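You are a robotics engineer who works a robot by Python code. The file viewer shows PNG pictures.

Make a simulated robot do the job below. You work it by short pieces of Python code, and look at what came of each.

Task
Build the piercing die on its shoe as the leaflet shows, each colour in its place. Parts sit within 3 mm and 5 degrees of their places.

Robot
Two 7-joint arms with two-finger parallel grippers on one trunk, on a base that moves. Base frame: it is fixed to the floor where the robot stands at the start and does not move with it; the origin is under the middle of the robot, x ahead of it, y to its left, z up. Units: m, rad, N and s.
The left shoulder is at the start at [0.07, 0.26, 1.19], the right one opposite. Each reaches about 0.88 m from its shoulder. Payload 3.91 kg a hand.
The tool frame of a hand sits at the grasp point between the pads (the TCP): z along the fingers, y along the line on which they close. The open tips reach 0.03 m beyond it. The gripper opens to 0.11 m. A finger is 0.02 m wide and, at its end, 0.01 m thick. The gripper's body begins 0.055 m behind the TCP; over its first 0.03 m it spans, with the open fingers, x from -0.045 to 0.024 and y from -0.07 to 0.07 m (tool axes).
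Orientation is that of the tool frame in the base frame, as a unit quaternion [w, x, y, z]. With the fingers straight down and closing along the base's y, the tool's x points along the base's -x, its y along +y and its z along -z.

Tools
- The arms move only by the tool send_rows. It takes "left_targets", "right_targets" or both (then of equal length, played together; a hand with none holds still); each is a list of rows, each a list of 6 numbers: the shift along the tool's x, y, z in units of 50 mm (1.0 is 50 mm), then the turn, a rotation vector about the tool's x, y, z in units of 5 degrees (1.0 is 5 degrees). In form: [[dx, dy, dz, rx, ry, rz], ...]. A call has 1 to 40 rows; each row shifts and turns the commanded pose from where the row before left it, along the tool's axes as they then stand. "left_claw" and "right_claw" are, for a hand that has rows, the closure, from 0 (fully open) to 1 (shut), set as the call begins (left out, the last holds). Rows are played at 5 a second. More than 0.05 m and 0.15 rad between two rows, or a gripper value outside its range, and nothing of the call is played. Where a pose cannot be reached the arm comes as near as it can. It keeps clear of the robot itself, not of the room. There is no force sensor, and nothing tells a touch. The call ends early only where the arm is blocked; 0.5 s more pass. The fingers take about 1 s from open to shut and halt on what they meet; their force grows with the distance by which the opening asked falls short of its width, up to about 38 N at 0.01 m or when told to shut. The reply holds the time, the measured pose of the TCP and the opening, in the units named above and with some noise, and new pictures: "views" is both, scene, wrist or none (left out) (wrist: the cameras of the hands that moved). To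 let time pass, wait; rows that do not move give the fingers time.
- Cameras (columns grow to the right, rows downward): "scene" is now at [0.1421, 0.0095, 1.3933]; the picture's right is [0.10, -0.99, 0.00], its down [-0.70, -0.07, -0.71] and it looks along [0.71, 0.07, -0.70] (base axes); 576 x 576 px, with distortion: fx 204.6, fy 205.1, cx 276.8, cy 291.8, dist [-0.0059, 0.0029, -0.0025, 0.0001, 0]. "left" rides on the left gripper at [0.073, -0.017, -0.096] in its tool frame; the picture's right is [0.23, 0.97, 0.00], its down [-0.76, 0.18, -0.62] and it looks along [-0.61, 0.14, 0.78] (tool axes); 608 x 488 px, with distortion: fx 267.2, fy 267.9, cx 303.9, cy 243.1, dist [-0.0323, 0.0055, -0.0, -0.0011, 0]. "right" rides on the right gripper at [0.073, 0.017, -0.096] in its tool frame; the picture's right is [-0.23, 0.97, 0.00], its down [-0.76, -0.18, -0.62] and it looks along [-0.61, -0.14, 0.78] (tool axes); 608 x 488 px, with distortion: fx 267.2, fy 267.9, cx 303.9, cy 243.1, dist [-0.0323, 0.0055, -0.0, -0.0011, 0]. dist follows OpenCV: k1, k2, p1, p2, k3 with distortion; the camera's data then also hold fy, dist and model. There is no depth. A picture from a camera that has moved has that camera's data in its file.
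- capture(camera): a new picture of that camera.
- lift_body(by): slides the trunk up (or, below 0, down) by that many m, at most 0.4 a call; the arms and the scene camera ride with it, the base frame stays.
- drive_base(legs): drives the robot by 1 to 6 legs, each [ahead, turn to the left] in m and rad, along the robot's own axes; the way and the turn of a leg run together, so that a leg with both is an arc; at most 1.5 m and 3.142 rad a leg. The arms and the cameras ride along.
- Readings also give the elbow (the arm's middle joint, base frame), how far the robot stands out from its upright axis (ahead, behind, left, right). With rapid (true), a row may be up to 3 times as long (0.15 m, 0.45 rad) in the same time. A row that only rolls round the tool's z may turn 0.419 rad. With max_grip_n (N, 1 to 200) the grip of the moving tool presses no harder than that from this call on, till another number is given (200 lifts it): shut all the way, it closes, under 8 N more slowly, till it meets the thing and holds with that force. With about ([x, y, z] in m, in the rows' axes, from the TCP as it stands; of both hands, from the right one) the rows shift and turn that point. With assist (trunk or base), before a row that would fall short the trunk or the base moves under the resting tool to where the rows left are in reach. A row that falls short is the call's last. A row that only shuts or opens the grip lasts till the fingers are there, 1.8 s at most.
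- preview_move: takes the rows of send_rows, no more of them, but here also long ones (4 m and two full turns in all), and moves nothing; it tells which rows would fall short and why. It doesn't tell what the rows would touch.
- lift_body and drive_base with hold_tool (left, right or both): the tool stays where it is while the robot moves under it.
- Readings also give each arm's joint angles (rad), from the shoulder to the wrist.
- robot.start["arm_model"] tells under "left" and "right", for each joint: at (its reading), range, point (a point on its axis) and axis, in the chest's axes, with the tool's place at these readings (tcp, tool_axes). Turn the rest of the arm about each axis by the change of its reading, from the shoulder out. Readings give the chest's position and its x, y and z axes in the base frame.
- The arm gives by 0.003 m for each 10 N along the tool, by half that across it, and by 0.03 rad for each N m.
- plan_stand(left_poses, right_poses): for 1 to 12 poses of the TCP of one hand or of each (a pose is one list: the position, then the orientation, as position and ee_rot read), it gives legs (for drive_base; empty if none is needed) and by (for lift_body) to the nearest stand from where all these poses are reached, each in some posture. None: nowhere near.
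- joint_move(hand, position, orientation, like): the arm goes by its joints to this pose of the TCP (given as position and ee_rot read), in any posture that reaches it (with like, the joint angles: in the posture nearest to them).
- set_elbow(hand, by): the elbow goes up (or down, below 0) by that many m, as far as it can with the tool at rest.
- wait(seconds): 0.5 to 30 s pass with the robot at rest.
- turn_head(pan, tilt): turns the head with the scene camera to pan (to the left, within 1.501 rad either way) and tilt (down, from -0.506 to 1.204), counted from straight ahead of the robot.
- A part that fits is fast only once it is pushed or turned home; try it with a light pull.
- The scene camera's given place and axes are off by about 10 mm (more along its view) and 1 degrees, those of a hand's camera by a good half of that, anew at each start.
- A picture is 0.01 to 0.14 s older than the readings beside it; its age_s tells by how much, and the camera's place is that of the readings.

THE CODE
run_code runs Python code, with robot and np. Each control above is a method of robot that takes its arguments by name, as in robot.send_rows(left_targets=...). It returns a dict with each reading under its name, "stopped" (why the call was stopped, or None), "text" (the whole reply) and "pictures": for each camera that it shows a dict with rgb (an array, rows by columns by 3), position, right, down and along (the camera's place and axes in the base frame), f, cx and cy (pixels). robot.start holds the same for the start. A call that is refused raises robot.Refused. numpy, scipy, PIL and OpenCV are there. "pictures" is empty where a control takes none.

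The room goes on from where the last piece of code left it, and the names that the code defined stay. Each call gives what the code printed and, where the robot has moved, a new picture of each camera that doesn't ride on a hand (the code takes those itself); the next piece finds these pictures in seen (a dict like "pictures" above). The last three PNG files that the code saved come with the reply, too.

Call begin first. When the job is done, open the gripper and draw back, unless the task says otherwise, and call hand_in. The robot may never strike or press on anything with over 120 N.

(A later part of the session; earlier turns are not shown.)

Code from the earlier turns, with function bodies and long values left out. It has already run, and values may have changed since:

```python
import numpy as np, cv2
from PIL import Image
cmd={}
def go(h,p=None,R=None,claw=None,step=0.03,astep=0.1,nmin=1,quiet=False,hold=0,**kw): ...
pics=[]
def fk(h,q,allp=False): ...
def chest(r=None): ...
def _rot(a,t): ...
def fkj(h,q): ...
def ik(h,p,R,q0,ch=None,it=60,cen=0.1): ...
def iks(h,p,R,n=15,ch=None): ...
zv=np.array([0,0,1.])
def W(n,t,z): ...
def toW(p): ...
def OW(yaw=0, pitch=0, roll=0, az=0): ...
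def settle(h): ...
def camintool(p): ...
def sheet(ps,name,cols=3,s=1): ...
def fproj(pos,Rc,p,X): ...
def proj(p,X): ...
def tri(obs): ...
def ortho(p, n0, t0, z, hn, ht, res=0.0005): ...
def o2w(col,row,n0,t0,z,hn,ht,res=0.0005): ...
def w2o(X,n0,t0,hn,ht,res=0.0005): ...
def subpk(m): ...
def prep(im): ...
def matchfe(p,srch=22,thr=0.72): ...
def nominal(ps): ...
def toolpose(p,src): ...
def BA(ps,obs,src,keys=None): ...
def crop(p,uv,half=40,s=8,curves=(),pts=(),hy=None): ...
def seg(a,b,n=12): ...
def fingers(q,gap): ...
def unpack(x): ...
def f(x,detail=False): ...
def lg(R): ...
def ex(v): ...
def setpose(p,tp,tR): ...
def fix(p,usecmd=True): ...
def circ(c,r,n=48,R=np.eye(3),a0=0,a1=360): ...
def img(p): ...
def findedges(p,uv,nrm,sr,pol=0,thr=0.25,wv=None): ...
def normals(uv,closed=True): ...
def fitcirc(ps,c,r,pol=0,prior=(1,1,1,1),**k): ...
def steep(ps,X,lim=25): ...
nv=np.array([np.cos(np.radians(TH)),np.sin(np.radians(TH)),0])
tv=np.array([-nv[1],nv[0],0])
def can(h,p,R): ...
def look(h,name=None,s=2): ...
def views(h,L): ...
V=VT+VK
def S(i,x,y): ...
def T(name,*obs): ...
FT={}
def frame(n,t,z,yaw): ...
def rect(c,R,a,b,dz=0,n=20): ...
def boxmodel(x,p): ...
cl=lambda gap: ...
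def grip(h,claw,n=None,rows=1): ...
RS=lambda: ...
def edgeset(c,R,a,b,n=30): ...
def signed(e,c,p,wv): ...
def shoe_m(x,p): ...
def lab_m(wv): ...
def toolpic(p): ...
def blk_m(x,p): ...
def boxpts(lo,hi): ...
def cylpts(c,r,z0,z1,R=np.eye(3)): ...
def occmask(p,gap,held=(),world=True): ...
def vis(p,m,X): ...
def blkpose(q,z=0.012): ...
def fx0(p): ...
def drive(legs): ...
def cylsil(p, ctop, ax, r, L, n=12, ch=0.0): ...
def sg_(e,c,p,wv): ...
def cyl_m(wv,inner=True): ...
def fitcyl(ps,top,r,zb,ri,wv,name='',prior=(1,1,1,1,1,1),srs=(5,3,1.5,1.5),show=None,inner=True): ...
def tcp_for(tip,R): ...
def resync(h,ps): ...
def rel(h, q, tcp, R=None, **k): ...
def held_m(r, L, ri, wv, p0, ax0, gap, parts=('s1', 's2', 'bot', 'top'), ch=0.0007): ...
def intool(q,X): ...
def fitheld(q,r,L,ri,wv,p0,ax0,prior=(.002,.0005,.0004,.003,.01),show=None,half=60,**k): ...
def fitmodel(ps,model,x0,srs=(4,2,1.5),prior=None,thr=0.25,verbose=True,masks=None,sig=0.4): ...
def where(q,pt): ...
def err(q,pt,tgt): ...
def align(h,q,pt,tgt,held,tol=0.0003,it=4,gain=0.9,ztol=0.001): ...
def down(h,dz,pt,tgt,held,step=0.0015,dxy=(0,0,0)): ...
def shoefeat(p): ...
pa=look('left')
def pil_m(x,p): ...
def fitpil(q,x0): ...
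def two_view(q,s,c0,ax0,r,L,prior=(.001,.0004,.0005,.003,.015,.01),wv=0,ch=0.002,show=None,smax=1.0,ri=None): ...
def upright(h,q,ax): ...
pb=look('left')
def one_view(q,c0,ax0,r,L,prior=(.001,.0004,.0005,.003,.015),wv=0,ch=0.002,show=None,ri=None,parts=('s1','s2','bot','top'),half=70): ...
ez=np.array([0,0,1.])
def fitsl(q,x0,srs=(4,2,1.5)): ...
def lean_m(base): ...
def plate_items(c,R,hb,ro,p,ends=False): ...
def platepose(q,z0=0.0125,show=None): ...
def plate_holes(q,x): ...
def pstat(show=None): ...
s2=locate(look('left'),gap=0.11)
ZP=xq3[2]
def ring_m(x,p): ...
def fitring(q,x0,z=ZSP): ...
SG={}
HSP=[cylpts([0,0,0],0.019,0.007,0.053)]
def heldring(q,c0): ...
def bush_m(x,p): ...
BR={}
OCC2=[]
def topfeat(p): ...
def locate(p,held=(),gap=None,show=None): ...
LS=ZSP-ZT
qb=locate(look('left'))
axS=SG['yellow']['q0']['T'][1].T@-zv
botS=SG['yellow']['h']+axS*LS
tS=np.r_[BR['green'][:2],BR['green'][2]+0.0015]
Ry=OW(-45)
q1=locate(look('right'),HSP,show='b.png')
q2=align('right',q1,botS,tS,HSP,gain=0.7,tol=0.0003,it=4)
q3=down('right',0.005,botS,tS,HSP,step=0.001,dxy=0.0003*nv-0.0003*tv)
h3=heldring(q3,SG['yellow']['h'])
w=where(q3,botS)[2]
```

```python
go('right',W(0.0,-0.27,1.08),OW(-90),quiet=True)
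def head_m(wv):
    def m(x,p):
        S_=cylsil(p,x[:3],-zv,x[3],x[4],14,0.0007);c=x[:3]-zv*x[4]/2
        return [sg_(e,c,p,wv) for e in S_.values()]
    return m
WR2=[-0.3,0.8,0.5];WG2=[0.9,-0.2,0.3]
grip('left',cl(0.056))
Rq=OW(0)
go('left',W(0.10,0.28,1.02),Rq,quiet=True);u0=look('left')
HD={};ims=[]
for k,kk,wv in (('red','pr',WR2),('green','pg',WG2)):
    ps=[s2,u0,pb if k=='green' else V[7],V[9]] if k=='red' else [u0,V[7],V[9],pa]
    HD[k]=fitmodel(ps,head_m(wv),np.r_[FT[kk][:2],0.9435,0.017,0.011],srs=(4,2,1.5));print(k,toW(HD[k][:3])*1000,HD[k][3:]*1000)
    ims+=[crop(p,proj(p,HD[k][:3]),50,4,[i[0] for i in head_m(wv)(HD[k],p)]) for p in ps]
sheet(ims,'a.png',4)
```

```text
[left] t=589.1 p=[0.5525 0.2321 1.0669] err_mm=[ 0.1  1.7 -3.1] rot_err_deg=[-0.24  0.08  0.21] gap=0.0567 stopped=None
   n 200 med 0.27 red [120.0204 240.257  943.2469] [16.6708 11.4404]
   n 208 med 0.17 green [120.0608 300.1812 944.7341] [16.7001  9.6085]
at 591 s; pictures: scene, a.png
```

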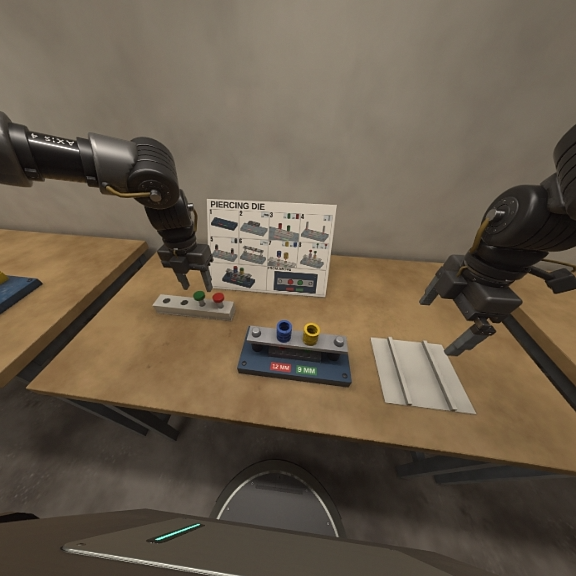

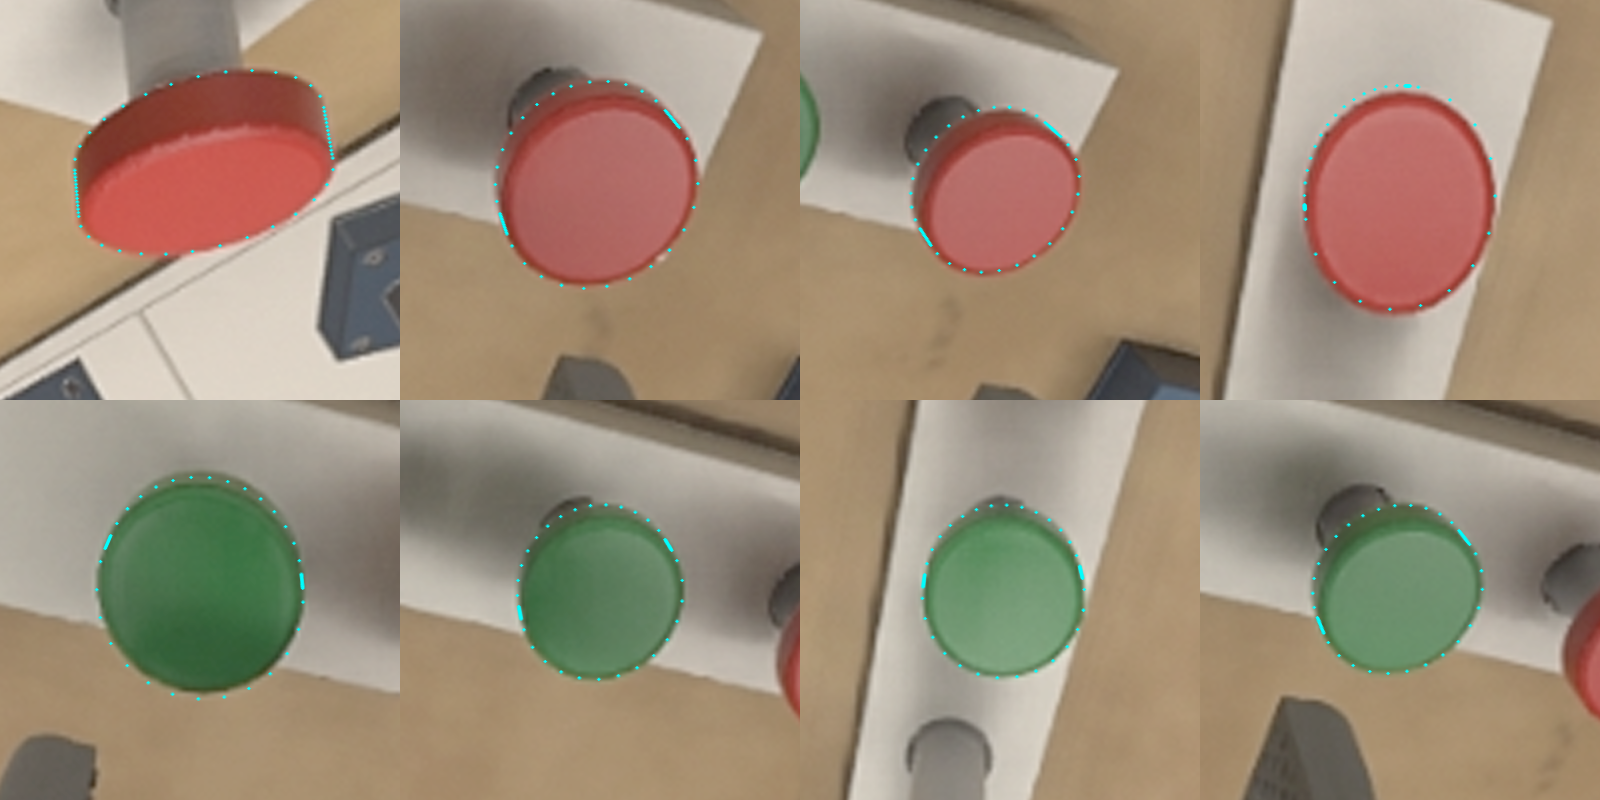

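```python
ZH=0.9432
def fithead(q,x0,wv,z=ZH,srs=(4,2,1.5)):
    x=fitmodel([q],head_m(wv),np.r_[x0[:2],z,0.0167,0.011],srs=srs,prior=(.003,.003,1e-5,.0002,.0005));print('head',(toW(x[:3])*1000).round(2),(x[3:]*1000).round(2));return x
def pickpunch(k,wv):
    go('left',np.r_[HD[k][:2],1.0],Rq,step=0.012,quiet=True);q=look('left');x=fithead(q,HD[k],wv)
    rel('left',q,np.r_[x[:2],0.9665],Rq,step=0.008,quiet=True);q=look('left');x=fithead(q,x,wv)
    rel('left',q,np.r_[x[:2],0.9637],Rq,step=0.004,quiet=True);q0=look('left');x=fithead(q0,x,wv);c=intool(q0,x[:3]);print(c*1000)
    return q0,x,c
u1,x,cH=pickpunch('green',WG2)
if abs(cH[0])<0.002 and abs(cH[1])<0.0015 and 0.0185<cH[2]<0.0225:
    grip('left',1.0,30);u2=look('left')
    go('left',cmd['left'][0]+[0,0,0.045],step=0.004);go('left',cmd['left'][0]+[0,0,0.075],step=0.012);u3=look('left')
    sheet([crop(q,(304,200),80,3.5) for q in (u1,u2,u3)],'a.png',3)
```

```text
n 55 med 0.15 head [118.37 299.56 943.2 ] [16.7  10.93]
   n 54 med 0.19 head [120.01 300.44 943.2 ] [16.52 10.81]
   n 55 med 0.17 head [119.13 299.39 943.2 ] [16.68 10.8 ]
[-0.8215  0.5792 22.7709]
at 595 s; pictures: scene
```

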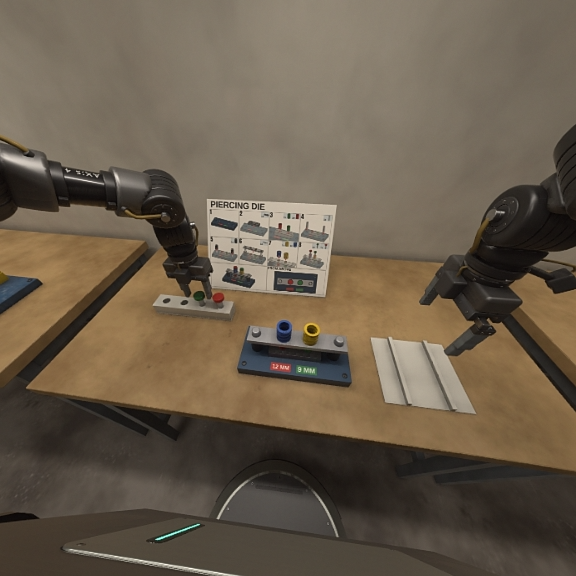

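```python
for p in pics[-4:]: print([(toW(toolpose(p,s_)[0])*1000).round(1) for s_ in('read','cam','cmd')])
resync('left',pics[-4:])
go('left',cmd['left'][0]+Rq@[-0.0005,0.0005,0.0015],quiet=True)
u1=look('left');x=fithead(u1,x,WG2);cH=intool(u1,x[:3]);print(cH*1000,[(toW(toolpose(pics[-1],s_)[0])*1000).round(1) for s_ in('read','cam','cmd')])
Image.fromarray(crop(u1,(304,200),80,5,[i[0] for i in head_m(WG2)(x,u1)])).save('a.png')
```

```text
[array([ 103.6,  280.9, 1018. ]), array([ 100.8,  282.5, 1016.8]), array([ 100.,  280., 1020.])]
[array([120.7, 301.8, 996.7]), array([121.3, 301.2, 996.6]), array([ 120.1,  300.2, 1000. ])]
[array([119.5, 299.8, 964.9]), array([118.8, 299.9, 964.3]), array([117.8, 298.7, 968.7])]
[array([120.7, 300.4, 965.5]), array([120.6, 300.3, 964.6]), array([118.6, 299.3, 967.8])]
resync left [ 1.2  1.7 -3.2] [-0.21  0.09  0.13]
   n 55 med 0.24 head [120.6  300.13 943.2 ] [16.54 10.69]
[ 0.6716 -0.0562 19.7461] [array([120.1, 299.7, 962.8]), array([120.1, 300.6, 962.9]), array([119.8, 300.1, 963.1])]
at 596 s; pictures: scene, a.png
```

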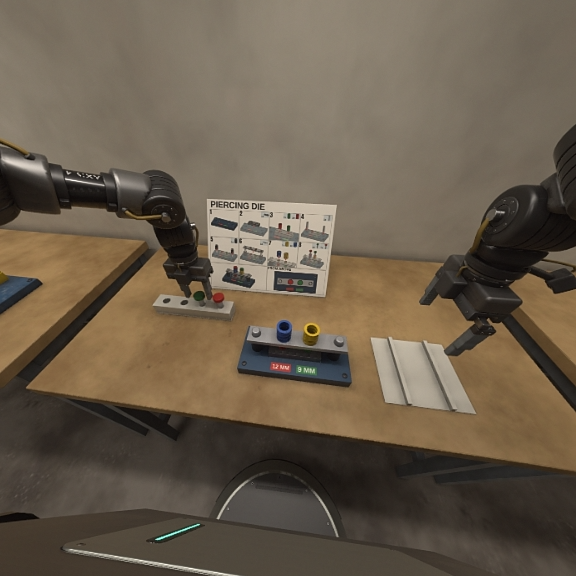

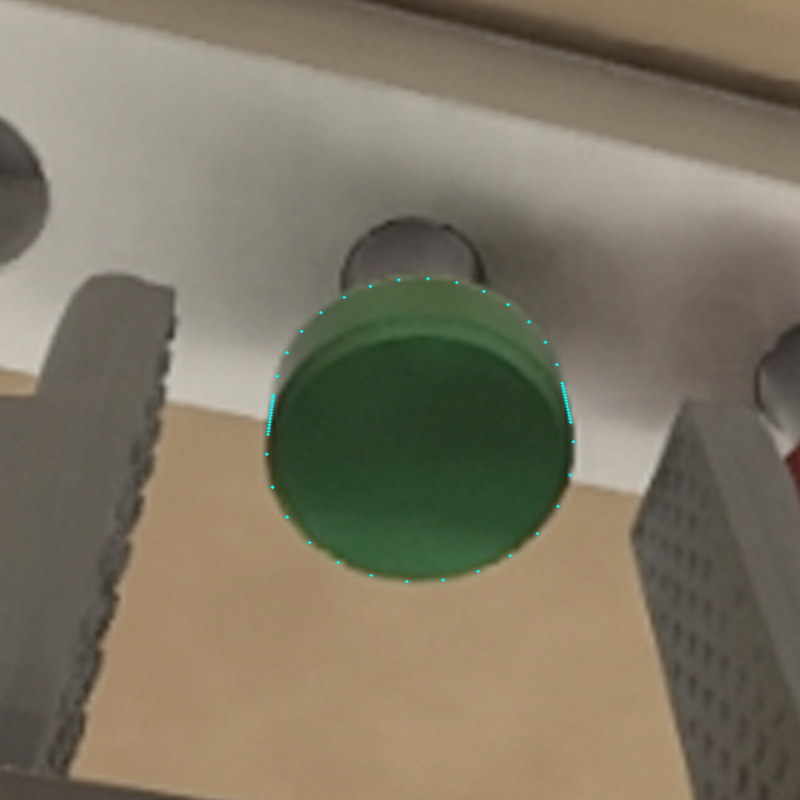

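```python
grip('left',1.0,30);u2=look('left')
go('left',cmd['left'][0]+[0,0,0.045],step=0.004);go('left',cmd['left'][0]+[0,0,0.075],step=0.012);u3=look('left')
sheet([crop(q,(304,200),80,3.5) for q in (u1,u2,u3)],'a.png',3)
go('left',W(0.03,0.17,1.125),step=0.02,quiet=True)
go('left',np.r_[BR['green'][:2],1.125],step=0.02)
Rside=OW(-90,50,0,90);pside=W(0.02,-0.175,1.035)
if can('right',pside,Rside): go('right',pside,Rside)
HU=[cylpts([0,0,0],0.018,0.018,0.033),cylpts([0,0,0],0.01,0.03,0.105)]
q1=locate(look('left','b.png'),HU);s1=look('right','c.png')
```

```text
[left] t=597.7 p=[0.6071 0.2903 0.9635] err_mm=[0.4 0.5 0.4] rot_err_deg=[-0.04 -0.01  0.08] gap=0.0333 stopped=None
[left] t=600.9 p=[0.6066 0.2904 1.0079] err_mm=[-0.1  0.6 -0.2] rot_err_deg=[-0.04 -0.01  0.08] gap=0.0333 stopped=None
[left] t=602.8 p=[0.6074 0.2896 1.0826] err_mm=[ 0.7 -0.2 -0.5] rot_err_deg=[-0.04 -0.01  0.08] gap=0.0333 stopped=None
[left] t=608.4 p=[ 0.5941 -0.0639  1.1245] err_mm=[ 0.2  0.  -0.5] rot_err_deg=[-0.04 -0.01  0.08] gap=0.0333 stopped=None
[right] t=610.6 p=[ 0.659  -0.1949  1.0357] err_mm=[ 2.6 -1.8  0.7] rot_err_deg=[-0.03  0.05  0.24] gap=0.1097 stopped=None
  locate n 171 med 0.16 shift [-1.26  0.16 -0.19] TCP in W [  -0.74  -32.57 1124.77] rot vs cmd [ 0.02  0.03 -0.04]
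at 612 s; pictures: scene, a.png, b.png, c.png
```

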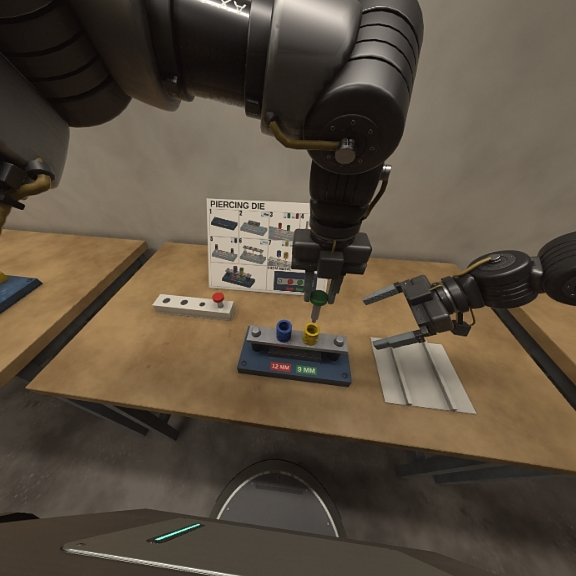

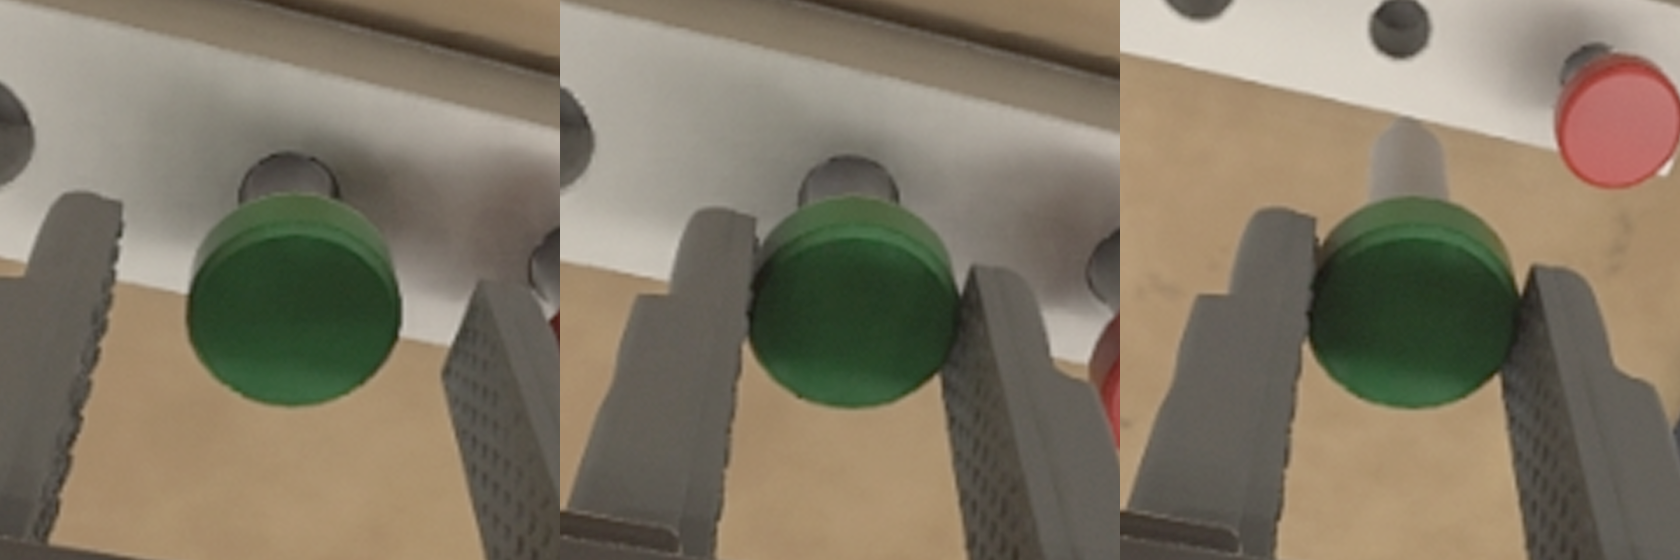

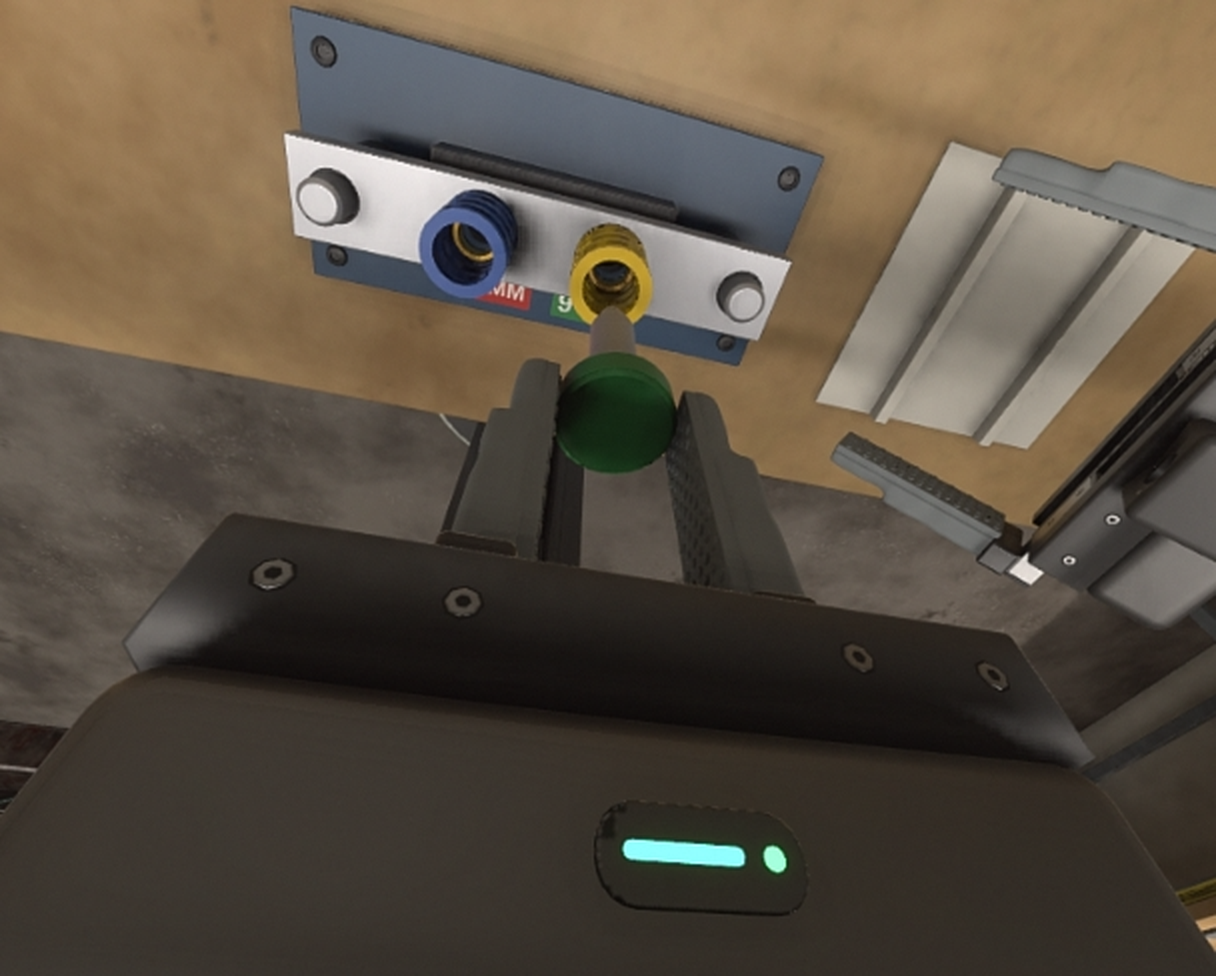

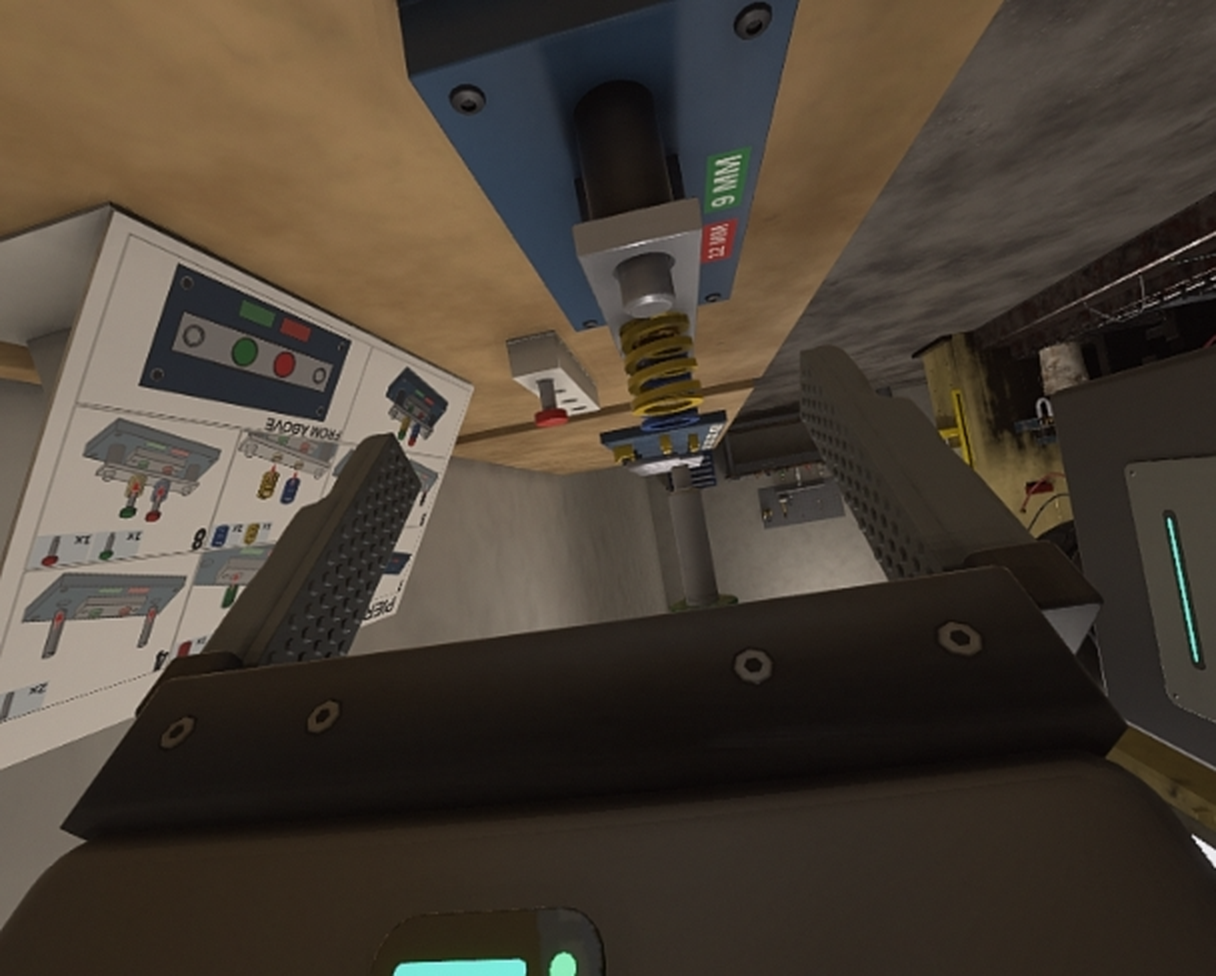

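```python
go('left',cmd['left'][0]-[0,0,0.018],step=0.006,quiet=True)
q1=locate(look('left'),HU);s1=locate(look('right'),gap=0.11)
def punch_fit(q,s,c0,wv,x0=None,show=None,prior=(.001,.0004,.0005,.005,.015,.003,.001),skip=0):
    tp,tR=q['T']
    def geo(x): return c0+x[:3],ex([x[3],x[4],0])@ez,0.0675+x[5],0.008+x[6]
    def m(x,p):
        c,ax,L,r=geo(x);cw=tp+tR@c;aw=tR@ax
        Sh=cylsil(p,cw+aw*0.011,aw,r,L-0.011,24,0.0005);mid=cw+aw*0.04
        if p is q:
            Hd=cylsil(p,cw,aw,0.01665,0.011,20,0.0007)
            return [sg_(Hd[k],cw+aw*0.005,p,wv) for k in('top','bot')]+[sg_(Sh[k][10:],mid,p,0) for k in('s1','s2')]+[sg_(Sh['bot'][:6],mid,p,0),sg_(Sh['bot'][-6:],mid,p,0)]
        return [sg_(Sh[k],mid,p,0) for k in('s1','s2')]+[sg_(Sh['bot'][3:7],mid,p,0),sg_(Sh['bot'][-7:-3],mid,p,0)]
    x=fitmodel([q,s],m,np.zeros(7) if x0 is None else x0,srs=(3,2,1.5,1.2),prior=prior,thr=0.12)
    c,ax,L,r=geo(x);print('top',(c*1000).round(2),'shoulder',((c+ax*L)*1000).round(2),'tilt',np.degrees(x[3:5]).round(2),'L',round(L*1000,1),'dia',round(r*2000,2),'shoulder W',(toW(where(q,c+ax*L))*1000).round(2))
    if show is not None: show+=[crop(p,proj(p,where(q,c+ax*L*0.6)),65,6,[i[0] for i in m(x,p)]) for p in (q,s)]
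    return c,ax,L,x
ims=[];hu=punch_fit(q1,s1,cH*[1,0,1],WG2,show=ims);sheet(ims,'a.png',2)
```

```text
locate n 162 med 0.15 shift [-0.18  0.36 -0.08] TCP in W [  -0.15  -31.81 1106.49] rot vs cmd [ 0.02 -0.   -0.03]
  locate n 171 med 0.23 shift [ 0.2  -0.6   0.09] TCP in W [  20.5  -177.46 1036.12] rot vs cmd [0.04 0.08 0.22]
   n 119 med 0.23 top [ 0.25 -0.1  19.97] shoulder [ 0.37 -0.21 86.81] tilt [0.1 0.1] L 66.8 dia 15.83 shoulder W [   0.01  -31.82 1019.68]
at 614 s; pictures: scene, a.png
```

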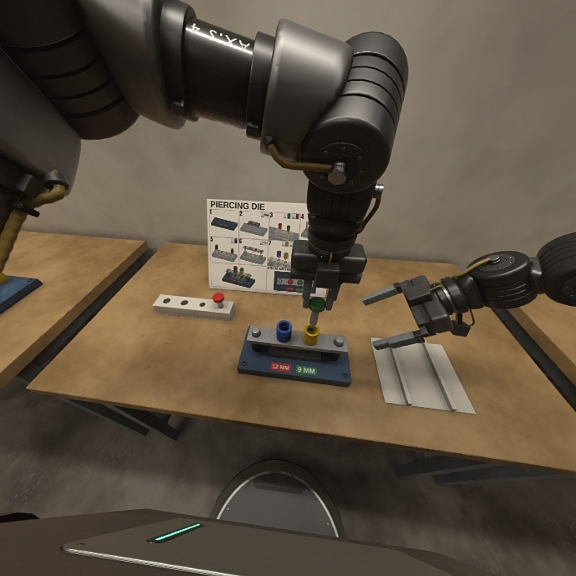

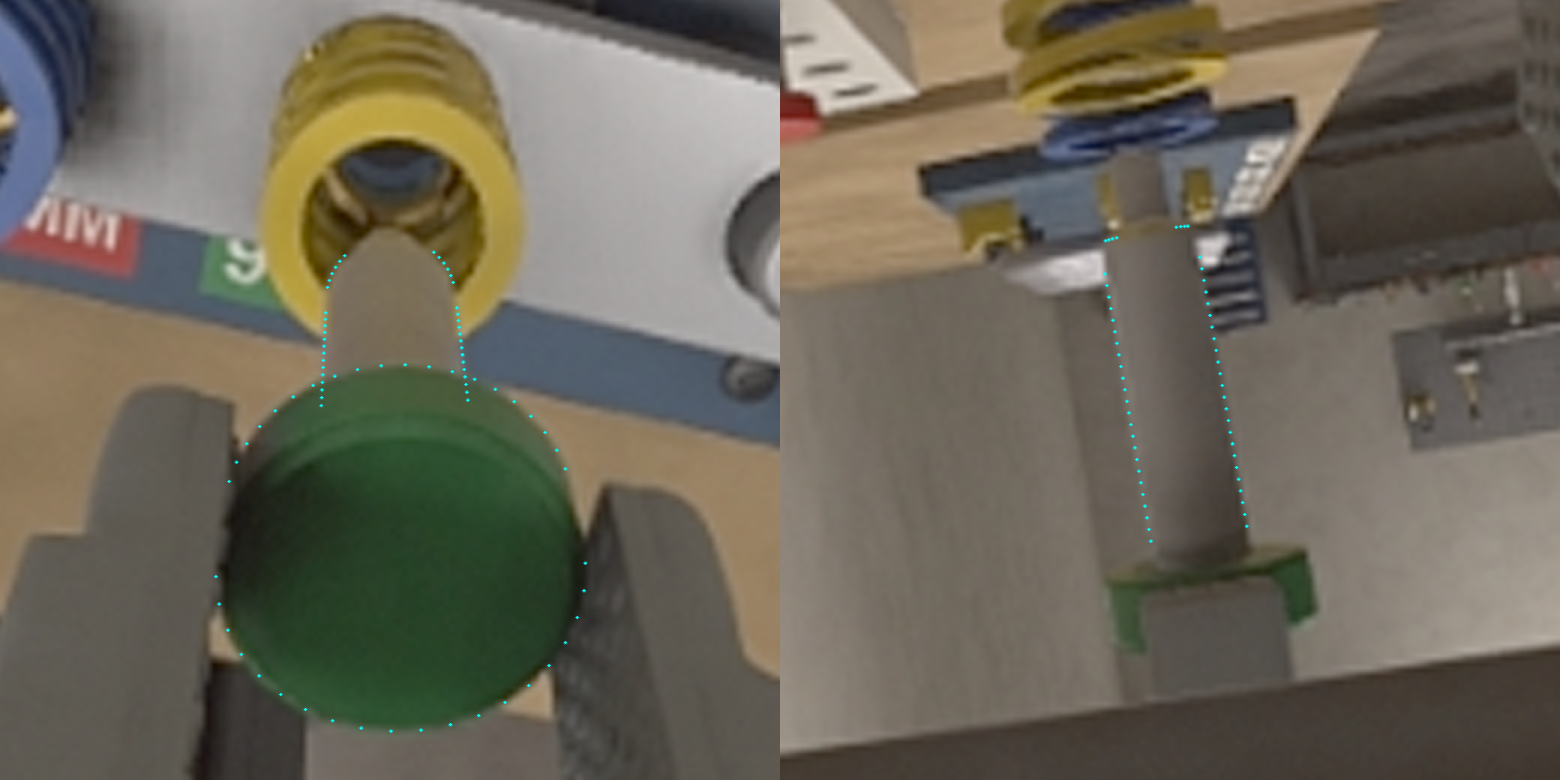

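```python
shU=hu[0]+hu[1]*hu[2];tU=np.r_[BR['green'][:2],BR['green'][2]+0.0025]
e=err(q1,shU,tU);go('left',cmd['left'][0]+e*[1,1,0]+[0,0,-0.02],step=0.005,quiet=True)
q2=locate(look('left'),HU);e=err(q2,shU,tU);print(e*1000)
go('left',cmd['left'][0]+e*[.7,.7,1]+[0,0,0.003],step=0.004,quiet=True)
q3=align('left',locate(look('left'),HU),shU,tU,HU,gain=0.7,tol=0.0003,it=4)
def heldhead(q,c0,wv):
    t=toolpic(q);m=lambda x,p:[sg_(cylsil(p,x,ez,0.01665,0.011,20,0.0007)[k],x+ez*0.005,p,wv) for k in('top','bot')]
    x=fitmodel([t],m,c0,srs=(3,1.5,1.2),prior=(.002,.0005,.0003),thr=0.12);print('held head',(x*1000).round(2));return x
h0=heldhead(q3,hu[0],WG2)
q4=down('left',0.007,shU,tU,HU,step=0.001);h1=heldhead(q4,hu[0],WG2)
s2_=look('right')
sheet([crop(q3,(304,190),65,5),crop(q4,(304,190),65,5),crop(s2_,proj(s2_,np.r_[tU[:2],0.99]),65,5)],'a.png',3)
```

```text
locate n 147 med 0.14 shift [-0.98  0.68 -0.36] TCP in W [  -0.8   -32.16 1086.6 ] rot vs cmd [ 0.    0.02 -0.04]
[  0.7178  -0.5566 -35.687 ]
  locate n 138 med 0.15 shift [-1.38 -0.17  0.56] TCP in W [  -1.38  -32.54 1054.91] rot vs cmd [ 0.02 -0.   -0.05]
   err n,t,z [ 1.05 -0.38 -3.99]
  locate n 137 med 0.16 shift [-0.87  0.67  0.4 ] TCP in W [  -1.08  -32.12 1050.89] rot vs cmd [ 0.03  0.02 -0.05]
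   err n,t,z [ 0.79 -0.82  0.03]
  locate n 137 med 0.13 shift [-0.46 -0.32  0.16] TCP in W [  -0.58  -32.55 1050.44] rot vs cmd [ 0.01 -0.   -0.06]
   err n,t,z [ 0.25 -0.36  0.47]
  locate n 136 med 0.15 shift [-1.08  0.46  0.15] TCP in W [  -0.17  -32.99 1050.92] rot vs cmd [ 0.02  0.   -0.06]
   err n,t,z [-0.15  0.08 -0.  ]
   n 28 med 0.14 held head [ 0.25 -0.11 20.01]
  locate n 137 med 0.16 shift [-1.12  0.89 -0.4 ] TCP in W [  -0.06  -33.48 1043.41] rot vs cmd [ 0.05  0.05 -0.04]
   part n,t off [ 0.21 -0.49] z 956.6 lag z -0.41 gap 0.0333
   n 32 med 0.21 held head [ 0.16 -0.07 20.05]
at 625 s; pictures: scene, a.png
```

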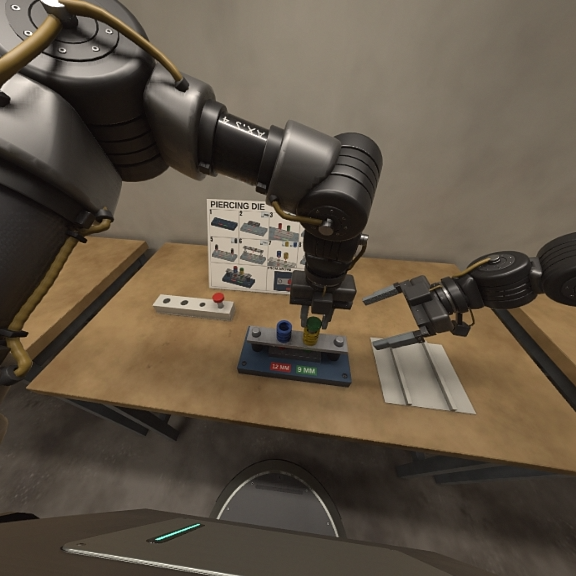

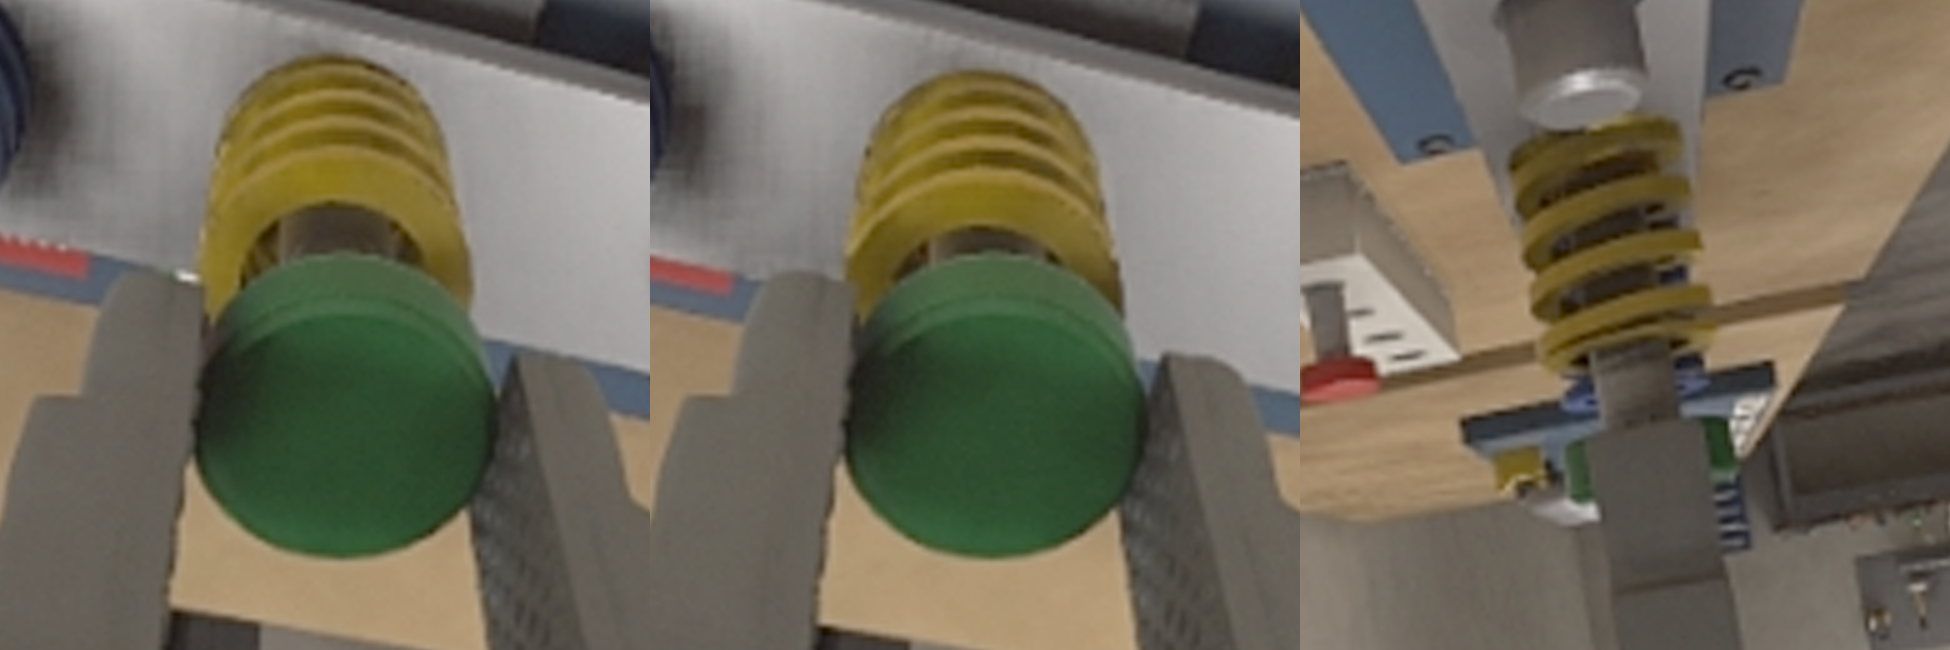

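```python
q5=down('left',0.009,shU,tU,HU,step=0.0015,dxy=0.0006*tv);h1=heldhead(q5,hu[0],WG2)
w=where(q5,shU)[2]
if w<0.949 and np.linalg.norm(h1-h0)<0.0008:
    q6=down('left',w-0.9397+0.001,shU,tU,HU,step=0.001);heldhead(q6,hu[0],WG2)
    s3=look('right')
    if where(q6,shU)[2]<0.942:
        grip('left',cl(0.052));go('left',cmd['left'][0]+[0,0,0.05],step=0.01,quiet=True)
        OCC2.append(cylpts(np.r_[BR['green'][:2],0],0.018,0.995,1.008))
        q7=locate(look('left'));fithead(q7,BR['green'],WG2,1.0065)
    s4=look('right')
    sheet([crop(q6,(304,190),65,5)]+[crop(s_,proj(s_,np.r_[tU[:2],0.99]),65,5) for s_ in(s3,s4)],'a.png',3)
```

```text
locate n 133 med 0.13 shift [-0.74  0.56 -0.54] TCP in W [   0.4   -32.8  1035.12] rot vs cmd [-0.04  0.07 -0.04]
   part n,t off [0.6  0.06] z 948.31 lag z 0.29 gap 0.0333
   n 36 med 0.36 held head [-0.31  0.11 20.1 ]
  locate n 135 med 0.15 shift [-0.87  0.88  0.66] TCP in W [   0.13  -32.92 1027.23] rot vs cmd [ 0.08 -0.21 -0.07]
   part n,t off [ 0.79 -0.01] z 940.42 lag z 2.01 gap 0.0333
   n 22 med 0.18 held head [ 1.49 -0.17 19.96]
[left] t=630.9 p=[ 0.5952 -0.0639  1.0237] err_mm=[-0.9  1.5 -1.5] rot_err_deg=[ 0.13 -0.34 -0.03] gap=0.0522 stopped=None
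  locate n 147 med 0.14 shift [-0.65  0.71 -0.6 ] TCP in W [   0.06  -32.81 1074.87] rot vs cmd [ 0.09 -0.2  -0.05]
   n 54 med 0.11 head [   0.09  -33.03 1006.5 ] [16.76 10.89]
at 634 s; pictures: scene, a.png
```

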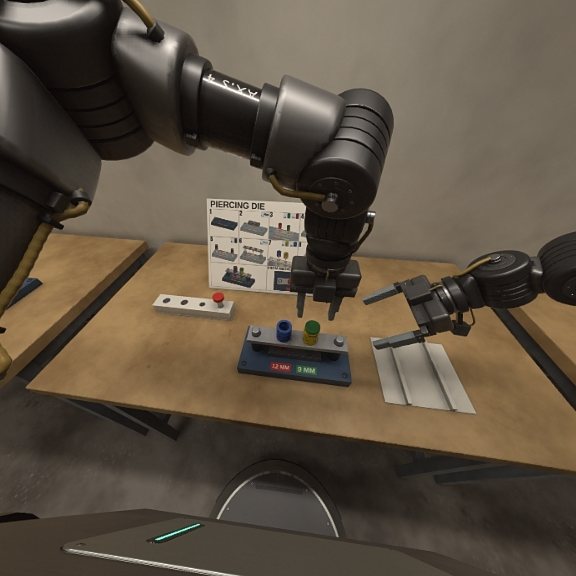

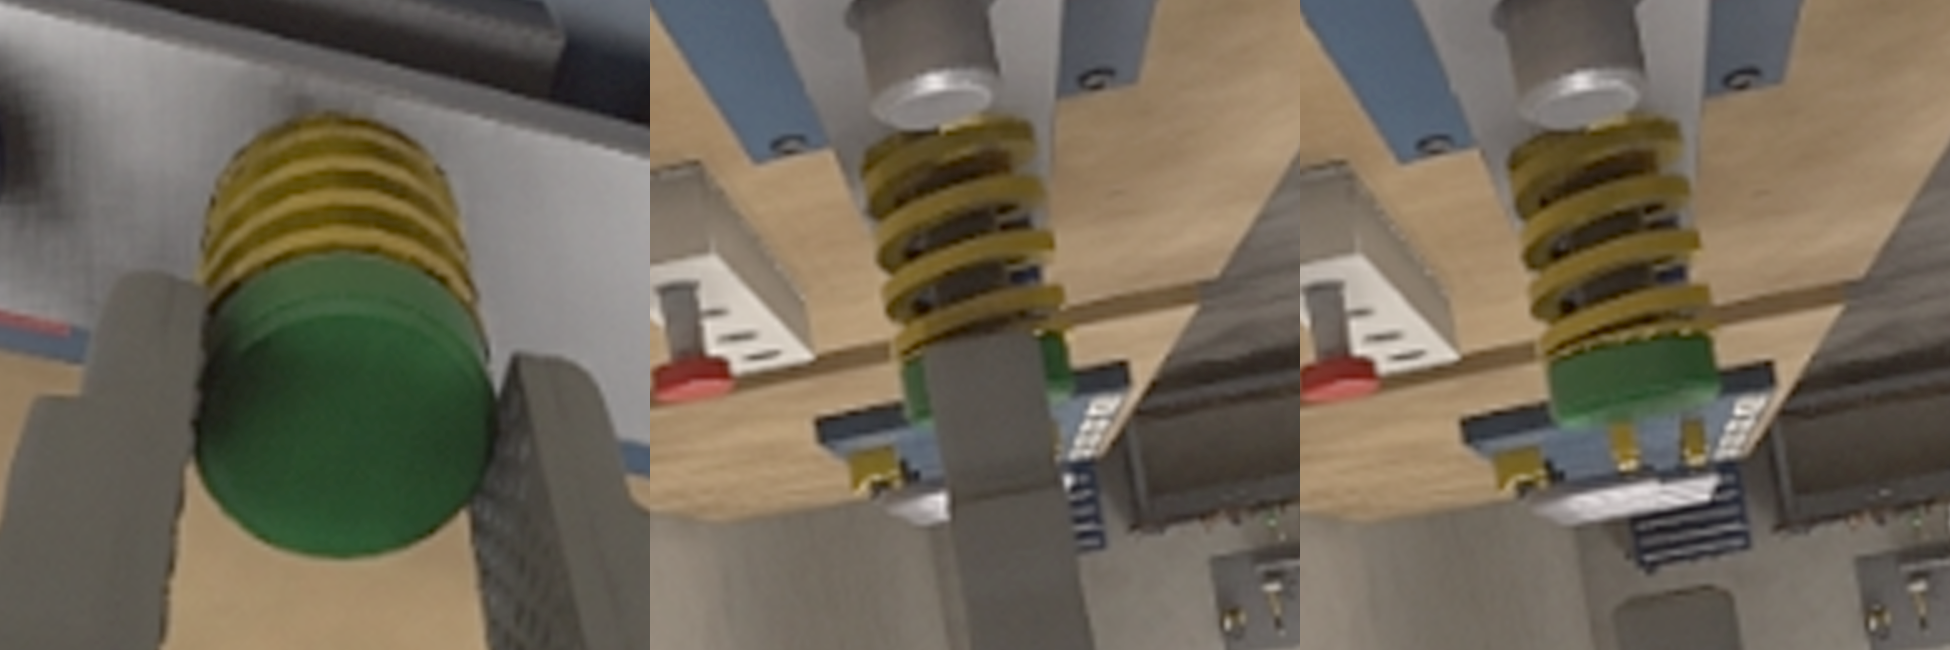

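```python
go('left',W(0.03,0.17,1.09),Rq,step=0.025,quiet=True);go('left',np.r_[HD['red'][:2],1.04],Rq,claw=cl(0.056),quiet=True)
u1,x,cH=pickpunch('red',WR2)
for i in range(2):
    d=cH-[0,0,0.0202]
    if np.abs(d).max()>0.0009:
        go('left',cmd['left'][0]+Rq@d*0.7,quiet=True);u1=look('left');x=fithead(u1,x,WR2);cH=intool(u1,x[:3]);print(cH*1000)
if abs(cH[0])<0.002 and abs(cH[1])<0.0015 and 0.0188<cH[2]<0.0215:
    grip('left',1.0,30);u2=look('left')
    go('left',cmd['left'][0]+[0,0,0.045],step=0.004);go('left',cmd['left'][0]+[0,0,0.075],step=0.012);u3=look('left')
    sheet([crop(q,(304,200),80,3.5) for q in (u1,u2,u3)],'a.png',3)
```

```text
n 54 med 0.09 head [120.26 239.39 943.2 ] [16.62 10.95]
   n 54 med 0.16 head [119.37 239.55 943.2 ] [16.61 10.88]
   n 53 med 0.17 head [120.31 238.8  943.2 ] [16.59 10.81]
[ 0.643   0.4247 20.9438]
[left] t=643.6 p=[0.6251 0.2316 0.9632] err_mm=[-0.   1.3 -1.4] rot_err_deg=[ 0.02 -0.11 -0.02] gap=0.0333 stopped=None
[left] t=646.9 p=[0.6249 0.2336 1.0081] err_mm=[-0.2  3.3 -1.5] rot_err_deg=[ 0.    0.   -0.02] gap=0.0333 stopped=None
[left] t=648.6 p=[0.6242 0.232  1.0828] err_mm=[-0.9  1.7 -1.8] rot_err_deg=[ 0.    0.   -0.02] gap=0.0333 stopped=None
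at 649 s; pictures: scene, a.png
```

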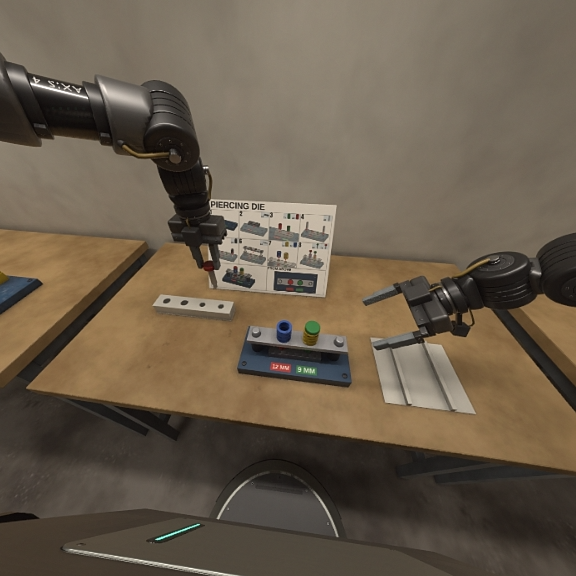

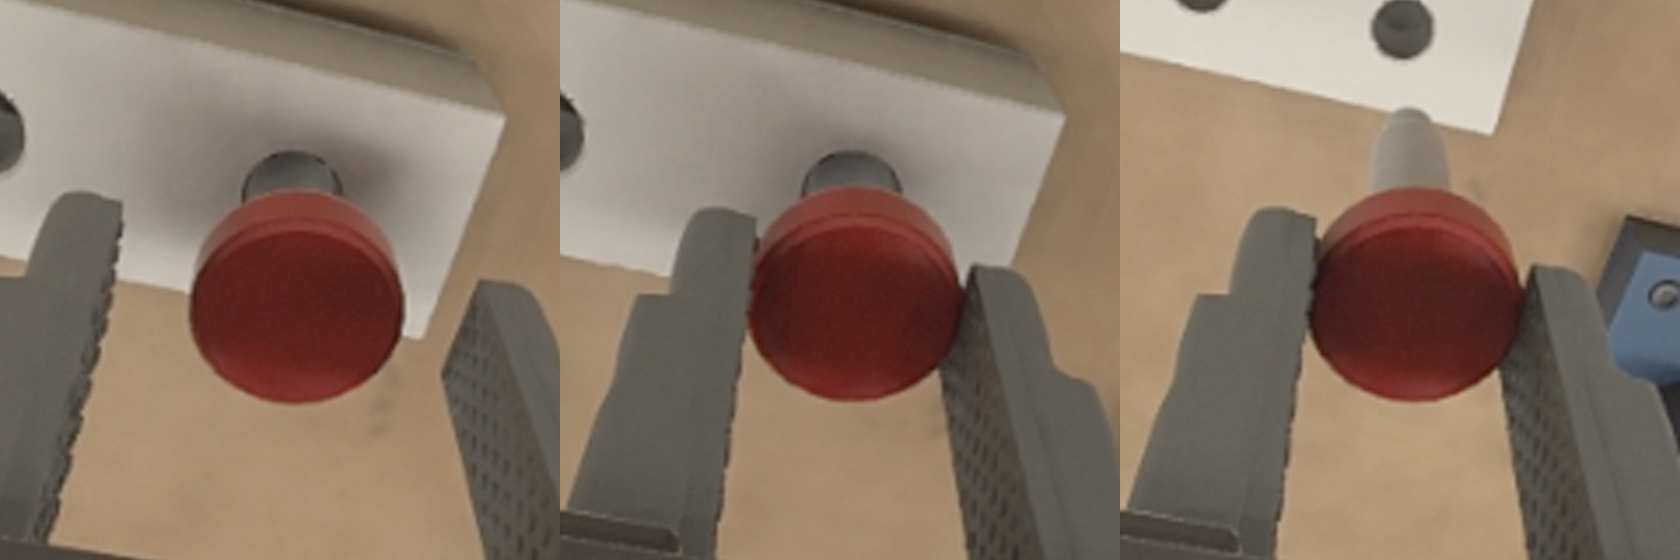

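```python
go('left',W(0.05,0.17,1.125),step=0.02,quiet=True)
go('left',np.r_[BR['red'][:2],1.125],step=0.02,quiet=True);go('left',np.r_[BR['red'][:2],1.11],step=0.006,quiet=True)
pside=W(0.02,-0.125,1.05)
if can('right',pside,Rside): go('right',pside,Rside,step=0.015)
q1=locate(look('left'),HU);s1=locate(look('right'),gap=0.11)
ims=[];hu=punch_fit(q1,s1,cH*[1,0,1],WR2,show=ims,x0=np.array([0,0,0,0,0,-0.0007,0]));sheet(ims,'a.png',2)
```

```text
[right] t=656.1 p=[ 0.6435 -0.1469  1.0505] err_mm=[ 2.4 -1.4  0.5] rot_err_deg=[0.13 0.19 0.39] gap=0.1097 stopped=None
  locate n 164 med 0.16 shift [-1.24 -0.05 -0.43] TCP in W [  -1.19   32.9  1108.89] rot vs cmd [ 0.09 -0.03  0.02]
  locate n 150 med 0.16 shift [ 0.71 -0.38 -0.24] TCP in W [  21.31 -126.94 1050.37] rot vs cmd [0.04 0.1  0.27]
   n 118 med 0.2 top [ 1.2  -0.06 20.87] shoulder [ 1.12 -0.05 86.58] tilt [-0.01 -0.07] L 65.7 dia 16.07 shoulder W [   0.02   33.06 1022.31]
at 657 s; pictures: scene, a.png
```

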